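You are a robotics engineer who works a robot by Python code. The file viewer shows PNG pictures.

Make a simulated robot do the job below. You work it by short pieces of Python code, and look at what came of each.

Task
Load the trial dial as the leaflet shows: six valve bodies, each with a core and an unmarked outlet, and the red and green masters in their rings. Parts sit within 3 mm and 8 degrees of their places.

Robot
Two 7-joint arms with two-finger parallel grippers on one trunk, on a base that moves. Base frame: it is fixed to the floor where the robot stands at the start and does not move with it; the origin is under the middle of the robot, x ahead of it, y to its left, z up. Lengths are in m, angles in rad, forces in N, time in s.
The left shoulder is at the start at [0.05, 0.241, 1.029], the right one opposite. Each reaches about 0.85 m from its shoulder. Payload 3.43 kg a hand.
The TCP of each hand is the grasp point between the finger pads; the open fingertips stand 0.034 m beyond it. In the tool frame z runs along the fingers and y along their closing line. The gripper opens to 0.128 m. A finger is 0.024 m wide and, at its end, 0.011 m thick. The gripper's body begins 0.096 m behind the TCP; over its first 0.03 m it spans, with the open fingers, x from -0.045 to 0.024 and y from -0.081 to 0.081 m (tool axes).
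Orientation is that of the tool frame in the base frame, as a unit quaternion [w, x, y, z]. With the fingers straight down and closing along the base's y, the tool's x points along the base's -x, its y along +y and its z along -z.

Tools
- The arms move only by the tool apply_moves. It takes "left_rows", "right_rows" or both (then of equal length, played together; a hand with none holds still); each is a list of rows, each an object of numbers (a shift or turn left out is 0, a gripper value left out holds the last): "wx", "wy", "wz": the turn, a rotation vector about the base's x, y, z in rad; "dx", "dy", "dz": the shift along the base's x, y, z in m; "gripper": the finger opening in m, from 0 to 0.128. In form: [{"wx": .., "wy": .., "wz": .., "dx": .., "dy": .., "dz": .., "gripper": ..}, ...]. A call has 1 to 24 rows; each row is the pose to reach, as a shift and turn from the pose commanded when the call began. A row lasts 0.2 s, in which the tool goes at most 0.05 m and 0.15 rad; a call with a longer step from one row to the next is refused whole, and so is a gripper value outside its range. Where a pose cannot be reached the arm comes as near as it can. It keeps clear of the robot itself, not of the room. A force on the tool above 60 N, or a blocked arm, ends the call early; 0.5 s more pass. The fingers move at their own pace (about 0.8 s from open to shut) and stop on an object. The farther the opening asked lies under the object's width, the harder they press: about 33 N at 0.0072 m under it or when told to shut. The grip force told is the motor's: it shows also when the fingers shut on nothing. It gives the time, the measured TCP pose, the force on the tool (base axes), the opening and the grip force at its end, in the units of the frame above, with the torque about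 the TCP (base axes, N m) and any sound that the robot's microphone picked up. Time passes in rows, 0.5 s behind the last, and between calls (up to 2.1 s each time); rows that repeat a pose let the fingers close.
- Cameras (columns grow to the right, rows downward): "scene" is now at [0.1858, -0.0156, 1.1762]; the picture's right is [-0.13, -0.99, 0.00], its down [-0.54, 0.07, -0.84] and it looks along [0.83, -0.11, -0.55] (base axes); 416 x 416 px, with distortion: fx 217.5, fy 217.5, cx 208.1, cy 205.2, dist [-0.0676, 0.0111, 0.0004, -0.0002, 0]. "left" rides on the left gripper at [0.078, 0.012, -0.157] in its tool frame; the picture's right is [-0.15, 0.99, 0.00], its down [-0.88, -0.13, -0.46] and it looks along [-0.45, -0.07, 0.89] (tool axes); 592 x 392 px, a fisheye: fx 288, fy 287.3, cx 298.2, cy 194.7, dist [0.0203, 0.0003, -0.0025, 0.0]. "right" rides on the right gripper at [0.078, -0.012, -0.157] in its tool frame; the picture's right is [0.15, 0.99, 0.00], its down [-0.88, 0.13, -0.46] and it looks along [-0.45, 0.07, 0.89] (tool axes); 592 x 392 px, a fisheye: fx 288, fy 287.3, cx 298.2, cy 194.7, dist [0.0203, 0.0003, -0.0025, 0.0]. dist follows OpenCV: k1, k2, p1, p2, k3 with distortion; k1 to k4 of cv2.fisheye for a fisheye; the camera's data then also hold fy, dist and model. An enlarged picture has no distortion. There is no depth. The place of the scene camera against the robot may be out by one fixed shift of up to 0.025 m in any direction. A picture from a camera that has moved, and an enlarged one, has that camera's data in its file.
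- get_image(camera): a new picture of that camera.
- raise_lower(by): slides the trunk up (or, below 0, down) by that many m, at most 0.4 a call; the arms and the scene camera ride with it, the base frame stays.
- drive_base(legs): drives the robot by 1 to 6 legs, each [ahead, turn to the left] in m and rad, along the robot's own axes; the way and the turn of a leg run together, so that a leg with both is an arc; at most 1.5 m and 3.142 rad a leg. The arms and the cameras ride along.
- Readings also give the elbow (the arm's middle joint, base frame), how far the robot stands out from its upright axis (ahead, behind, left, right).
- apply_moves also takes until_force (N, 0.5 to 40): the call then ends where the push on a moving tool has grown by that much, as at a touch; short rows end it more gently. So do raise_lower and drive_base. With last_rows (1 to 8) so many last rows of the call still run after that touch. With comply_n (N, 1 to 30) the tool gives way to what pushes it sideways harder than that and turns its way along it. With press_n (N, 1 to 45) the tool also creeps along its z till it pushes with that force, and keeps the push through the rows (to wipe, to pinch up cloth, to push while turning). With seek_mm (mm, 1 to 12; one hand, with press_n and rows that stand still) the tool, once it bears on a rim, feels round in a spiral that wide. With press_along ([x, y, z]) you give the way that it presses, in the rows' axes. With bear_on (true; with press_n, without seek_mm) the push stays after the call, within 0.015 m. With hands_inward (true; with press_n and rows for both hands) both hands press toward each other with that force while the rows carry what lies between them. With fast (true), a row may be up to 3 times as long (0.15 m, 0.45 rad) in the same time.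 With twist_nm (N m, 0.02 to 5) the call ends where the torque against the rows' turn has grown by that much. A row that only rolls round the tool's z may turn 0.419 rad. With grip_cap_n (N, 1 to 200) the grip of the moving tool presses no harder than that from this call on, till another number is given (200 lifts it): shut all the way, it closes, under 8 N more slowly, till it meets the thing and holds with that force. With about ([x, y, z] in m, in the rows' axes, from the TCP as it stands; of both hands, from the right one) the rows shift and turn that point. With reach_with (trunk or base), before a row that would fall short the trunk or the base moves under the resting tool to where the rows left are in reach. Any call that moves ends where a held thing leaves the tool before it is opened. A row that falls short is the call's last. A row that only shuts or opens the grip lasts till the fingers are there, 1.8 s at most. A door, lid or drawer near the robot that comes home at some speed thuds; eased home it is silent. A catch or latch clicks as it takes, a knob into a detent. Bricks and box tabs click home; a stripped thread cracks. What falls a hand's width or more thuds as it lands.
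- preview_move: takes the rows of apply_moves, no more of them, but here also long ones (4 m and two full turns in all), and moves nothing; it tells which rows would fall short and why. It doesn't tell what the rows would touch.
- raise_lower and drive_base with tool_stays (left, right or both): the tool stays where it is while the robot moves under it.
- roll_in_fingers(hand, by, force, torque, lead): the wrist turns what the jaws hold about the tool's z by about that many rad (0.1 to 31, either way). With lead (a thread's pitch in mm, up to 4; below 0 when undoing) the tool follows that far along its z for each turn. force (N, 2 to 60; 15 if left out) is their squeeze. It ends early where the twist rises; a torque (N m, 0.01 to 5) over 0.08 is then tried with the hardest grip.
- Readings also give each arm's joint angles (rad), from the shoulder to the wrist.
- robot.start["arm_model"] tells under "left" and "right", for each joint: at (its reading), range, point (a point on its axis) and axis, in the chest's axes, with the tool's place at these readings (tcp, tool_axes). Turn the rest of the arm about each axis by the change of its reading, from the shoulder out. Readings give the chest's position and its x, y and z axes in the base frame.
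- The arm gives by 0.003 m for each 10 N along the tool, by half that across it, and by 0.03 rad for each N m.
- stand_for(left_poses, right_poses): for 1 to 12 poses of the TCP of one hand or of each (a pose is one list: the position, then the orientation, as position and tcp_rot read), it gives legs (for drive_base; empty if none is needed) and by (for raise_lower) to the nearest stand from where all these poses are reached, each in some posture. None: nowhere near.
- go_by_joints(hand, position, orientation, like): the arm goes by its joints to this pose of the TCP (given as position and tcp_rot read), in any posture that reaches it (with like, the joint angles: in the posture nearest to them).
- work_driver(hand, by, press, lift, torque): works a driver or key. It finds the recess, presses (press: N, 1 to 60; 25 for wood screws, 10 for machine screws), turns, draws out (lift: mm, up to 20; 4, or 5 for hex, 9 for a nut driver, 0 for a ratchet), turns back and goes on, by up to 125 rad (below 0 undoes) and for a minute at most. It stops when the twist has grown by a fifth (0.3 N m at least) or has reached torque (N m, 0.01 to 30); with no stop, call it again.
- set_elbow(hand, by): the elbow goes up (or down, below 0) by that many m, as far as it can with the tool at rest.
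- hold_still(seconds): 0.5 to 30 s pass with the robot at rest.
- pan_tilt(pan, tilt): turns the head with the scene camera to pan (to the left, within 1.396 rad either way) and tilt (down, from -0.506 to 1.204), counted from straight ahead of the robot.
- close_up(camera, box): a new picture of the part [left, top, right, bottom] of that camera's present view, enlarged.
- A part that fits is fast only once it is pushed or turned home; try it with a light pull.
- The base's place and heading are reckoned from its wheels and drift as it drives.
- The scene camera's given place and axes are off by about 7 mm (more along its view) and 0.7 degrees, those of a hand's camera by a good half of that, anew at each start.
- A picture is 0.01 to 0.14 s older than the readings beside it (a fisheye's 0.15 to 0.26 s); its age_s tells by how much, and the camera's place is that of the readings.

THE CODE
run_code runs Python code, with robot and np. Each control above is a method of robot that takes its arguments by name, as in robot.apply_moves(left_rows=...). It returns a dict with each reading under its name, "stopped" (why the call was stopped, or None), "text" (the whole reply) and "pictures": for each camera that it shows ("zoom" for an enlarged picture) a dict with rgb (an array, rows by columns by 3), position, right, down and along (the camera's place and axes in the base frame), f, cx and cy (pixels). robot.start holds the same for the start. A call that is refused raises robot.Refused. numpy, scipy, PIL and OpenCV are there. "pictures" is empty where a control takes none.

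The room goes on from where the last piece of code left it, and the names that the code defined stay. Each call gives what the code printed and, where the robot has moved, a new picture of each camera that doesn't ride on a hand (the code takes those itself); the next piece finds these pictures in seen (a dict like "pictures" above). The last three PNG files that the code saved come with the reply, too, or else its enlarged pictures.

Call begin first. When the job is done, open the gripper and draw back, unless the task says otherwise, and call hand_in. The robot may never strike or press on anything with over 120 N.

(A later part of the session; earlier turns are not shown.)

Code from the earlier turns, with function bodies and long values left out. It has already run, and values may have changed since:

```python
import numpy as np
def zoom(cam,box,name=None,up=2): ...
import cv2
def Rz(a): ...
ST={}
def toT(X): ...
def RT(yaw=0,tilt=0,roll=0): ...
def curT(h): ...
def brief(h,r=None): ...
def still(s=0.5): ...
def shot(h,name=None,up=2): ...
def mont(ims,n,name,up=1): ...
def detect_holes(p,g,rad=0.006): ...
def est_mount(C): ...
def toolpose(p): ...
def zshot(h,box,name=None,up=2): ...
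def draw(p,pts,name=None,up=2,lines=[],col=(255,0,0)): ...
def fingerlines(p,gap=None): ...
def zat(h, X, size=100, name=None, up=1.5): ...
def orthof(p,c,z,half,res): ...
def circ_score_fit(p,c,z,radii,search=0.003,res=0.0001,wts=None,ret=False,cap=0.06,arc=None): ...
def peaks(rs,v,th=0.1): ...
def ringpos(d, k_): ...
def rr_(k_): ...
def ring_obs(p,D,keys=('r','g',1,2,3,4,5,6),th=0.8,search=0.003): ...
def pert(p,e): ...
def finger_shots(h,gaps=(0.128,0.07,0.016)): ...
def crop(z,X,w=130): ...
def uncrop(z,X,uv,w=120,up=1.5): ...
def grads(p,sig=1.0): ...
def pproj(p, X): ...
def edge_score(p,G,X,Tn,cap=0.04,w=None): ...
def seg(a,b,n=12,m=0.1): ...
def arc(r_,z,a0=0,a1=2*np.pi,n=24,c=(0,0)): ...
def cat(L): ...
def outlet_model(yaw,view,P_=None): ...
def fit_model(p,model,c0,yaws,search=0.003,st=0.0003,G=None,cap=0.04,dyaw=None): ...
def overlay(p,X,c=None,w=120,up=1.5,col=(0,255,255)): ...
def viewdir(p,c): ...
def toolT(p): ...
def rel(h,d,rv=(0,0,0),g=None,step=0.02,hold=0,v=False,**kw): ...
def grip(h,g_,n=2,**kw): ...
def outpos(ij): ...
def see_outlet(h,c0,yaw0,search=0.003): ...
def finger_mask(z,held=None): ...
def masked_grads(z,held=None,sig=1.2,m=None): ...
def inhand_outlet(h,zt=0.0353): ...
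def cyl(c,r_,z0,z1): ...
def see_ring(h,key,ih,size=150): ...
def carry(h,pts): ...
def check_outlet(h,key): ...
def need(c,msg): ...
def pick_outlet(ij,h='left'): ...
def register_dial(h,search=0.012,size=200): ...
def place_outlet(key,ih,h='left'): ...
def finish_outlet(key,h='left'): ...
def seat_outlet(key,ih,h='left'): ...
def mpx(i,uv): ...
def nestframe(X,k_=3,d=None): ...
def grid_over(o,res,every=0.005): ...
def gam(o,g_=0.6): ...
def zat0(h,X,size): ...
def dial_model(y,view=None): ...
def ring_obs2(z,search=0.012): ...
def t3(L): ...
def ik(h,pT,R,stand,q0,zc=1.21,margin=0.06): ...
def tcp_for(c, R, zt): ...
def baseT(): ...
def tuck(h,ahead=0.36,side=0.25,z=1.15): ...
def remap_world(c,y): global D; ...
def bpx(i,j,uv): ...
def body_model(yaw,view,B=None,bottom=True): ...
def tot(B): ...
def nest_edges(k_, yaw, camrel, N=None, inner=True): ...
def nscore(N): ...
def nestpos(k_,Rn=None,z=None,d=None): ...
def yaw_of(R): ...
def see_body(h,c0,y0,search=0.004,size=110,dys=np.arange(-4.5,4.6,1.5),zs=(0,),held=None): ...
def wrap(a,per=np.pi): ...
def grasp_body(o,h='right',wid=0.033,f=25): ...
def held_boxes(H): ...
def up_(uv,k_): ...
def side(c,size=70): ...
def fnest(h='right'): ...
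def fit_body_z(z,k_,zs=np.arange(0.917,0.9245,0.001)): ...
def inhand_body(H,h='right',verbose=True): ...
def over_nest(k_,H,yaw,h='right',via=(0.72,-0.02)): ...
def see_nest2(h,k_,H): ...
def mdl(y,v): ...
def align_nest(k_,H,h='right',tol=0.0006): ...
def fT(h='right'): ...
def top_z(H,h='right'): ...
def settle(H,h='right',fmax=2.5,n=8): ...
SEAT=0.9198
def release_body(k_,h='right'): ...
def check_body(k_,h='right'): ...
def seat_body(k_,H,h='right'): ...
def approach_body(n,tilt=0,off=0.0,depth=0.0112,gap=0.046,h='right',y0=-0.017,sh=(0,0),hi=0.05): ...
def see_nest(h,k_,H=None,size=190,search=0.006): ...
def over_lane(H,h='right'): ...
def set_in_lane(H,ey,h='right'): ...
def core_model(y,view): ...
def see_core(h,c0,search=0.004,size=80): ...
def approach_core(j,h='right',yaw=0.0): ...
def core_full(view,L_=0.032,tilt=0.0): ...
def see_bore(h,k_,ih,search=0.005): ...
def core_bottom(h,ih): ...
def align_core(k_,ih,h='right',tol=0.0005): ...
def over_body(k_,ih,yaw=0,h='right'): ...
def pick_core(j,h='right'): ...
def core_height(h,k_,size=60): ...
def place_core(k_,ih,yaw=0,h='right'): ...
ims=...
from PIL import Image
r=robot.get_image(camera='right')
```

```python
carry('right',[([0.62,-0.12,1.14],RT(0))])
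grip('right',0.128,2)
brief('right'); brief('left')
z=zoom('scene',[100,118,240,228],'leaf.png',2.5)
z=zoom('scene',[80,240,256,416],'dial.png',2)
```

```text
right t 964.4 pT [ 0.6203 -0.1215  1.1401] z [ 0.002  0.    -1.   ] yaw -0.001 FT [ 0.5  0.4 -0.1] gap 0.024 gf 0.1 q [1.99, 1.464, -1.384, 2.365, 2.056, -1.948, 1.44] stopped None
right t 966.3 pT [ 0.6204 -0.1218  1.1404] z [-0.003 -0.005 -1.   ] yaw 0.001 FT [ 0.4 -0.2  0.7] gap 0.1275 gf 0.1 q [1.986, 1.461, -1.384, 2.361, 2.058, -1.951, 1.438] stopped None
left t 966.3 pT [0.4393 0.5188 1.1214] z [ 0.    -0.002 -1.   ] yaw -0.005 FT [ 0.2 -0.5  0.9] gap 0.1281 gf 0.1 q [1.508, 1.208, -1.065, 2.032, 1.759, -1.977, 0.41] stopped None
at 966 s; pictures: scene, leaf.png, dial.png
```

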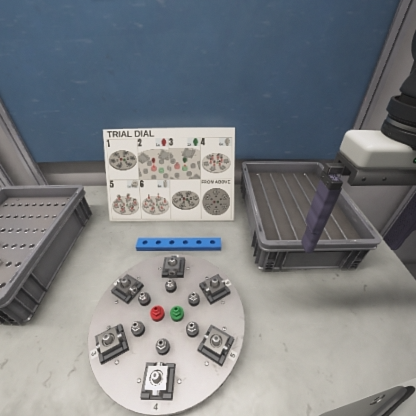

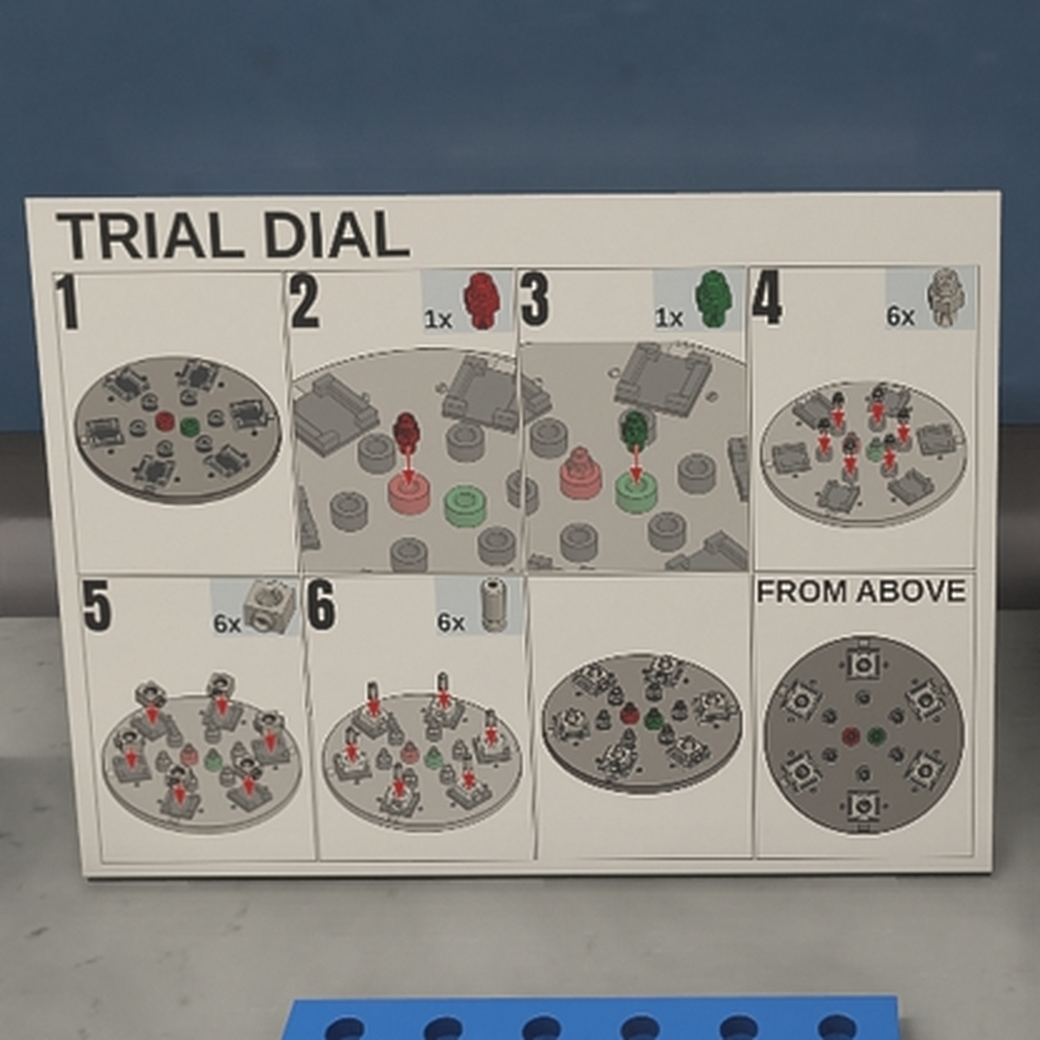

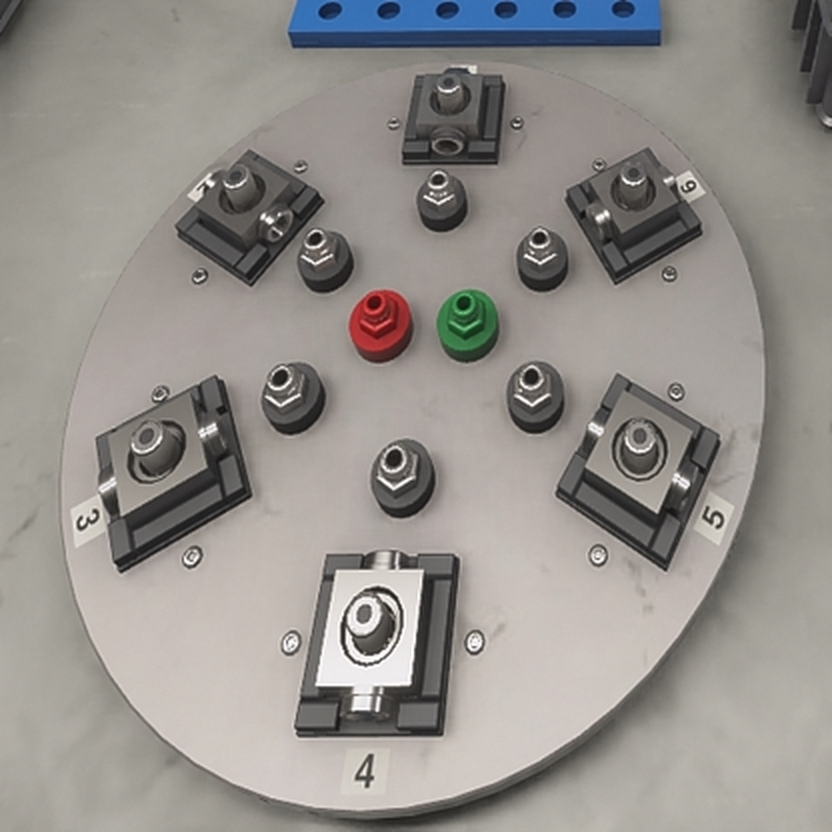

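```python
ims=[]
for (u,v) in [(175,263),(129,285),(112,340),(158,376),(215,339),(213,284)]:
    z=zoom('scene',[u-22,v-22,u+22,v+22]); ims.append(z['rgb'])
W=np.vstack([np.hstack(ims[:3]),np.hstack(ims[3:])])
Image.fromarray(W).save('nests.png')
print(W.shape)
```

```text
(832, 1248, 3)
at 966 s; pictures: nests.png
```

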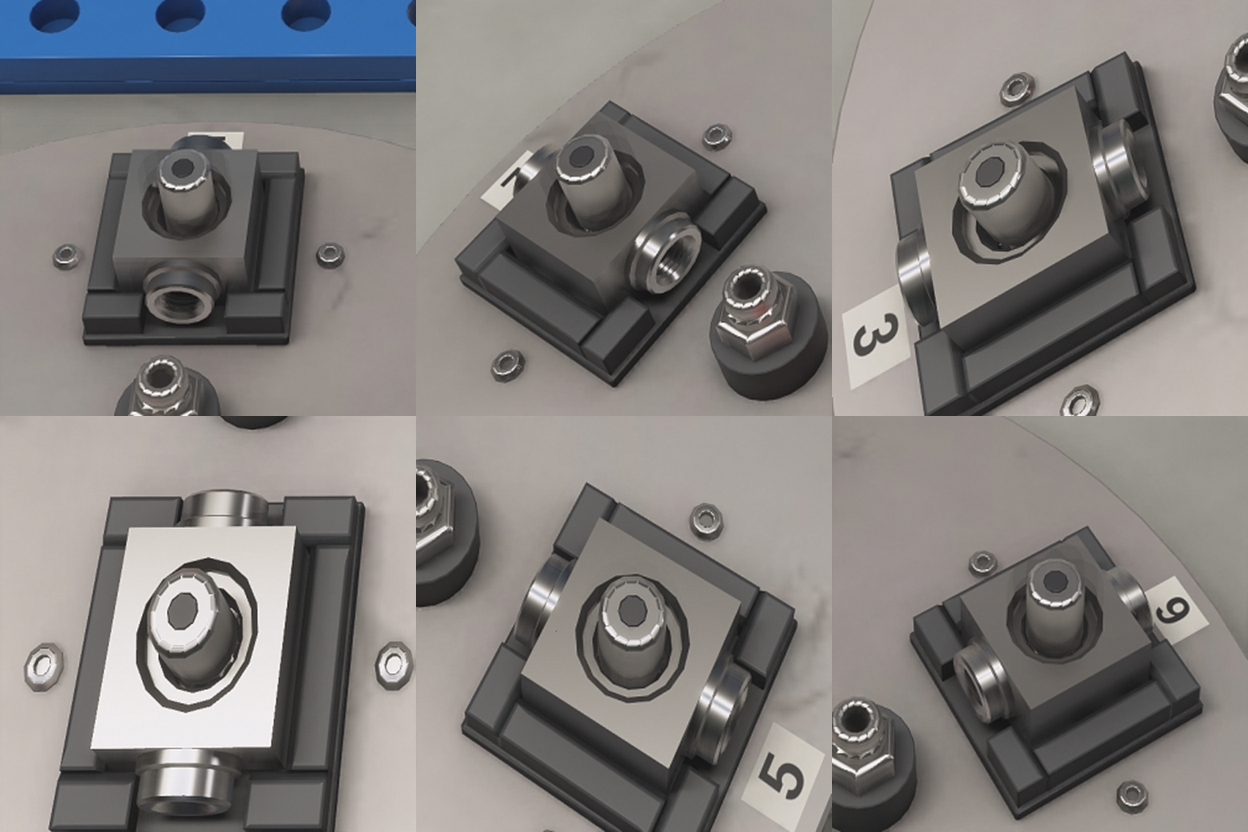

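```python
pix={1:((175,263),(183,168),(186,203)),2:((129,285),(166,159),(178,195)),3:((112,340),(159,172),(178,202)),4:((158,376),(182,193),(197,219)),5:((215,339),(216,195),(217,227)),6:((213,284),(223,164),(223,202))}
for k,((u,v),dot,cb) in pix.items():
    z=zoom('scene',[u-22,v-22,u+22,v+22])
    P=np.array(z['position']);Rr=np.array(z['right']);Dn=np.array(z['down']);A=np.array(z['along'])
    fy=z.get('fy',z['f'])
    ray_=lambda p:(A+Rr*(p[0]-z['cx'])/z['f']+Dn*(p[1]-z['cy'])/fy)
    d=ray_(cb); C=P+d*(0.9198-P[2])/d[2]
    d2=ray_(dot)
    sol,res,_,_=np.linalg.lstsq(np.c_[d2,-np.array([0,0,1.])],C-P,rcond=None)
    print(k,'proud mm',round(sol[1]*1000,1),'side mm',round(float(np.sqrt(res[0]))*1000,2))
```

```text
1 proud mm 14.8 side mm 0.8
2 proud mm 15.5 side mm 0.97
3 proud mm 15.6 side mm 0.89
4 proud mm 19.6 side mm 0.36
5 proud mm 18.0 side mm 0.64
6 proud mm 16.9 side mm 0.33
at 966 s; pictures: 1770_zoom.png, 1771_zoom.png, 1772_zoom.png
```

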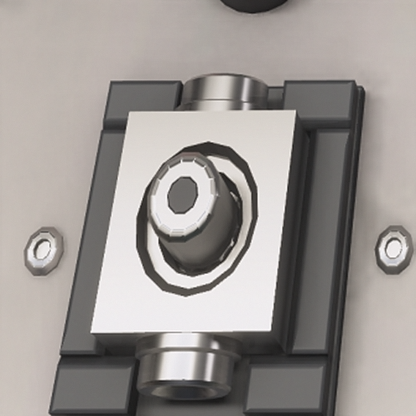

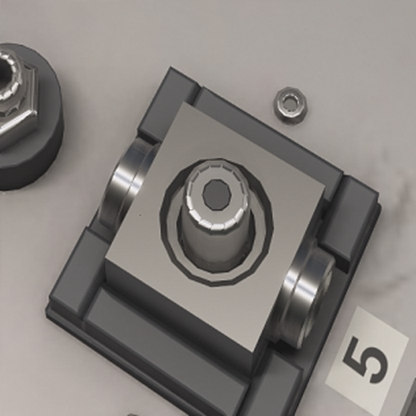

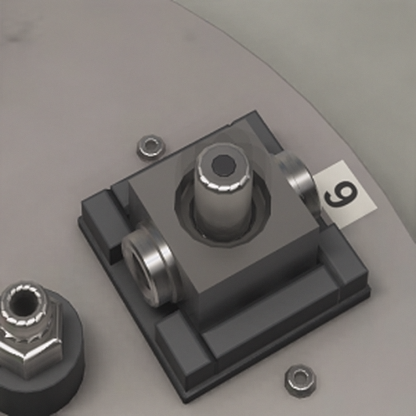

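```python
carry('left',[([0.45,0.47,1.05],RT(-0.6,0.6)),([0.48,0.42,1.0],RT(-0.9,0.9))])
still()
ims=[core_height('left',k) for k in range(1,7)]
mont(ims,3,'cores.png',1.5)
p=shot('left','left.png',2)
```

```text
left t 970.1 pT [0.4808 0.4222 1.0006] z [ 0.492 -0.615 -0.616] yaw -0.896 FT [ 0.4 -0.6 -0.5] gap 0.1281 gf 0.0 q [1.054, 1.559, -1.36, 2.129, 2.269, -0.775, -1.22] stopped None
core 1 proud mm 13.2 side -0.9 0.72 0.77
core 2 proud mm 15.4 side 0.3 0.73 0.78
core 3 proud mm 15.5 side 0.4 0.72 0.81
core 4 proud mm 11.0 side 0.7 0.33 0.02
core 5 proud mm 15.1 side -0.4 0.42 0.78
core 6 proud mm 15.3 side 0.4 0.66 0.84
at 971 s; pictures: scene, left.png
```

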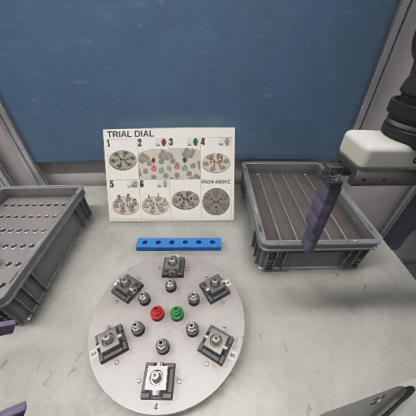

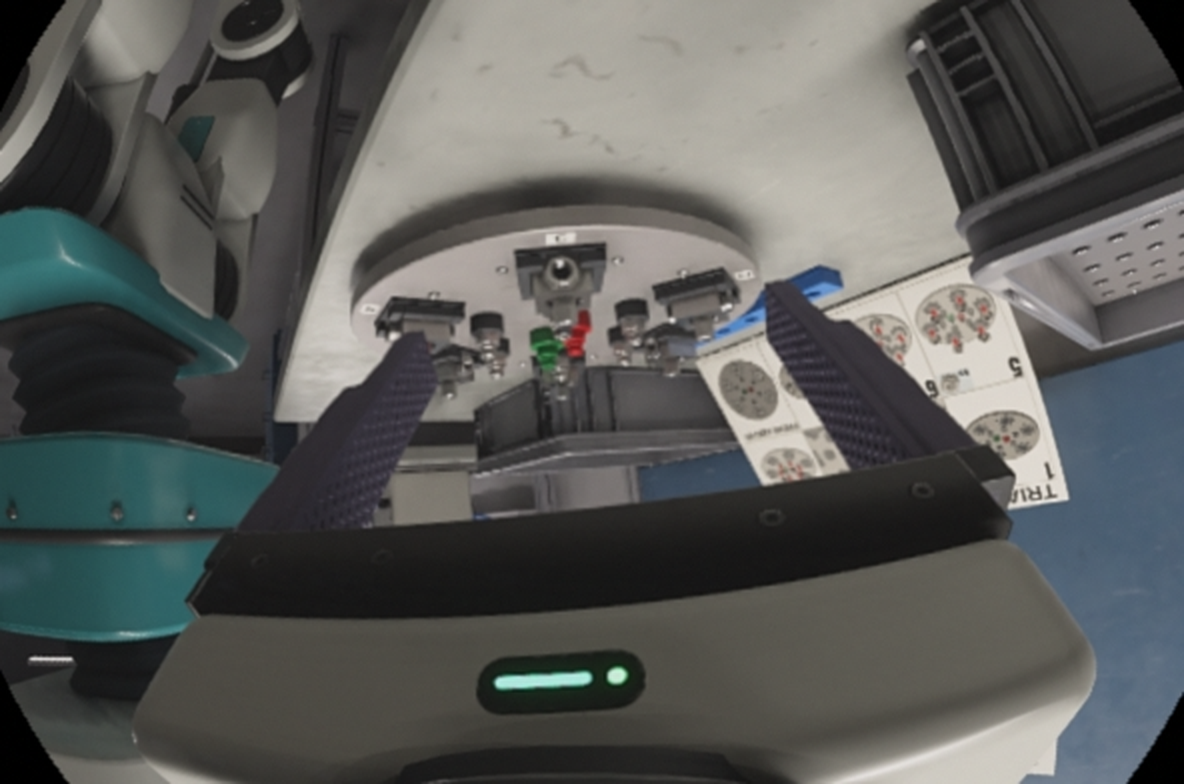

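```python
grip('left',0.02,2)
still()
ims=[core_height('left',k) for k in (4,1,5,2)]
W=np.vstack([np.hstack(ims[:2]),np.hstack(ims[2:])])
im=Image.fromarray(W.astype(np.uint8)); im.resize((im.width*2,im.height*2),Image.LANCZOS).save('cores.png')
```

```text
core 4 proud mm 15.2 side 0.4 0.78 0.73
core 1 proud mm 11.0 side -1.5 0.05 0.0
core 5 proud mm 15.2 side -0.1 0.66 0.79
core 2 proud mm 12.8 side 0.2 0.5 0.47
at 975 s; pictures: scene, cores.png
```

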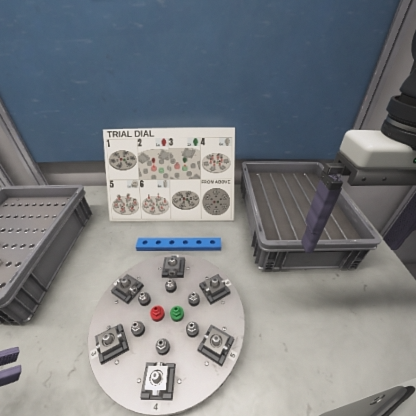

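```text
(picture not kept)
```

```python
grip('left',0.128,2)
still()
ims=[core_height('left',k) for k in (1,6)]
W=np.hstack(ims)
im=Image.fromarray(W.astype(np.uint8)); im.resize((int(im.width*1.5),int(im.height*1.5)),Image.LANCZOS).save('cores.png')
carry('left',[([0.45,0.47,1.05],RT(-0.6,0.6)),([0.44,0.52,1.12],RT(0))])
brief('left'); brief('right')
z=zoom('scene',[80,240,256,416],'dial.png',2)
```

```text
core 1 proud mm 13.1 side -0.9 0.72 0.79
core 6 proud mm 13.2 side 0.6 0.67 0.84
left t 980.9 pT [0.4416 0.5206 1.118 ] z [ 0.007 -0.003 -1.   ] yaw -0.003 FT [-0.2  0.3  0.3] gap 0.1279 gf 0.1 q [1.457, 1.192, -1.002, 2.021, 1.747, -1.997, 0.412] stopped None
left t 980.9 pT [0.4416 0.5206 1.118 ] z [ 0.007 -0.003 -1.   ] yaw -0.003 FT [-0.2  0.3  0.3] gap 0.1279 gf 0.1 q [1.457, 1.192, -1.002, 2.021, 1.747, -1.997, 0.412] stopped None
right t 980.9 pT [ 0.6207 -0.1217  1.1404] z [-0.003 -0.005 -1.   ] yaw 0.001 FT [ 0.6  0.1 -0.1] gap 0.1275 gf 0.0 q [1.993, 1.456, -1.379, 2.353, 2.066, -1.958, 1.442] stopped None
at 981 s; pictures: scene, cores.png, dial.png
```

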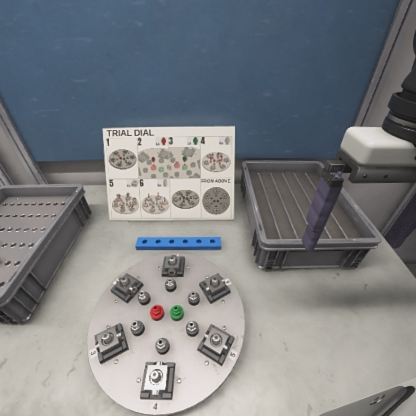

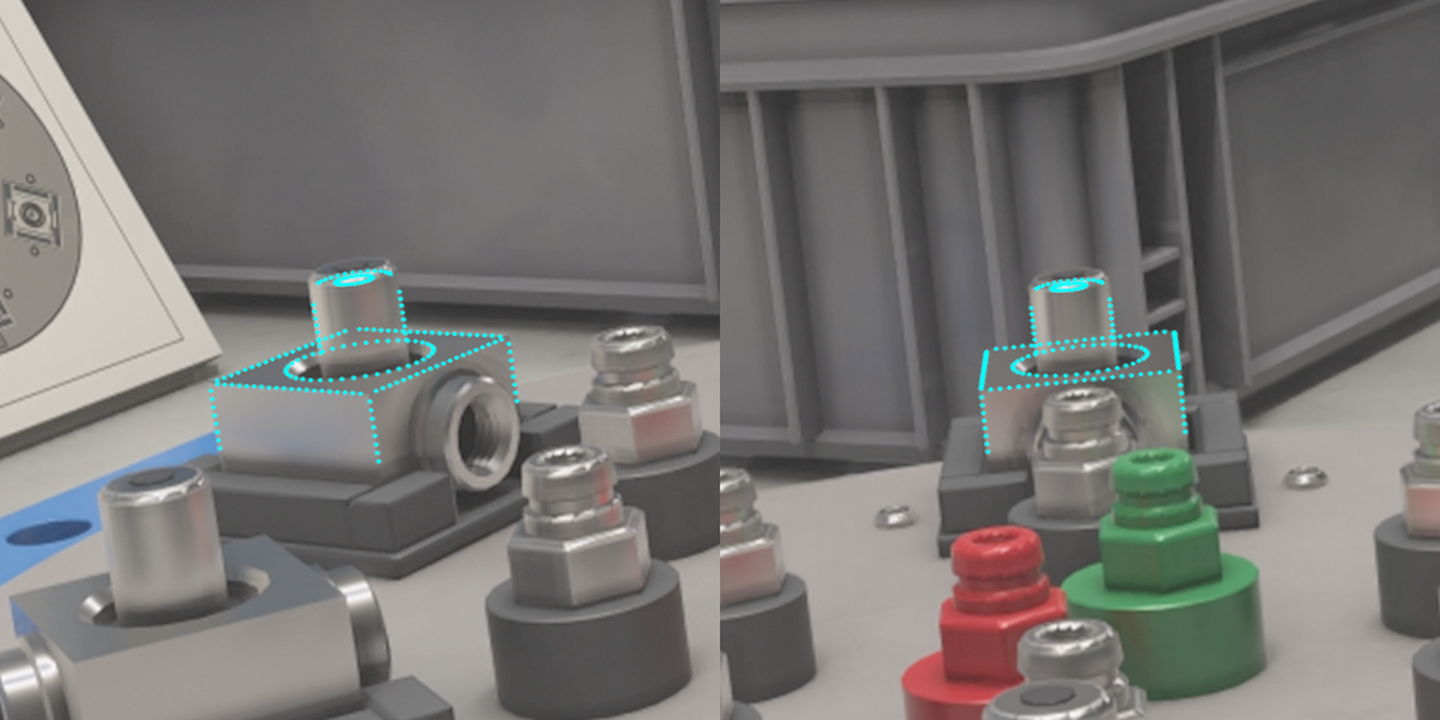

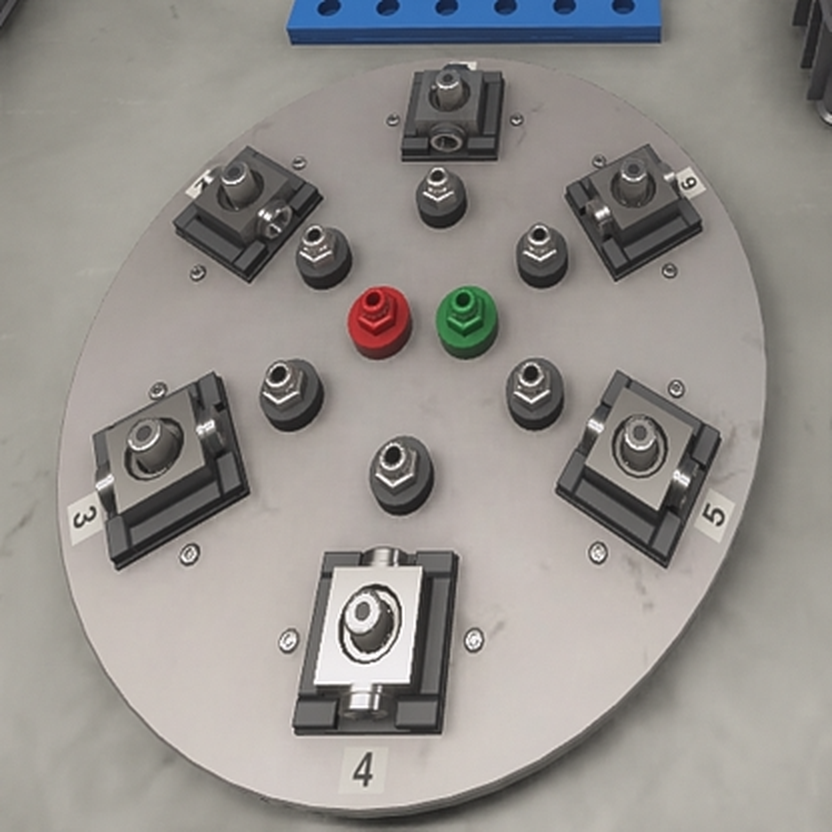

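Request:
hand_in()

```text
Handed in.
```

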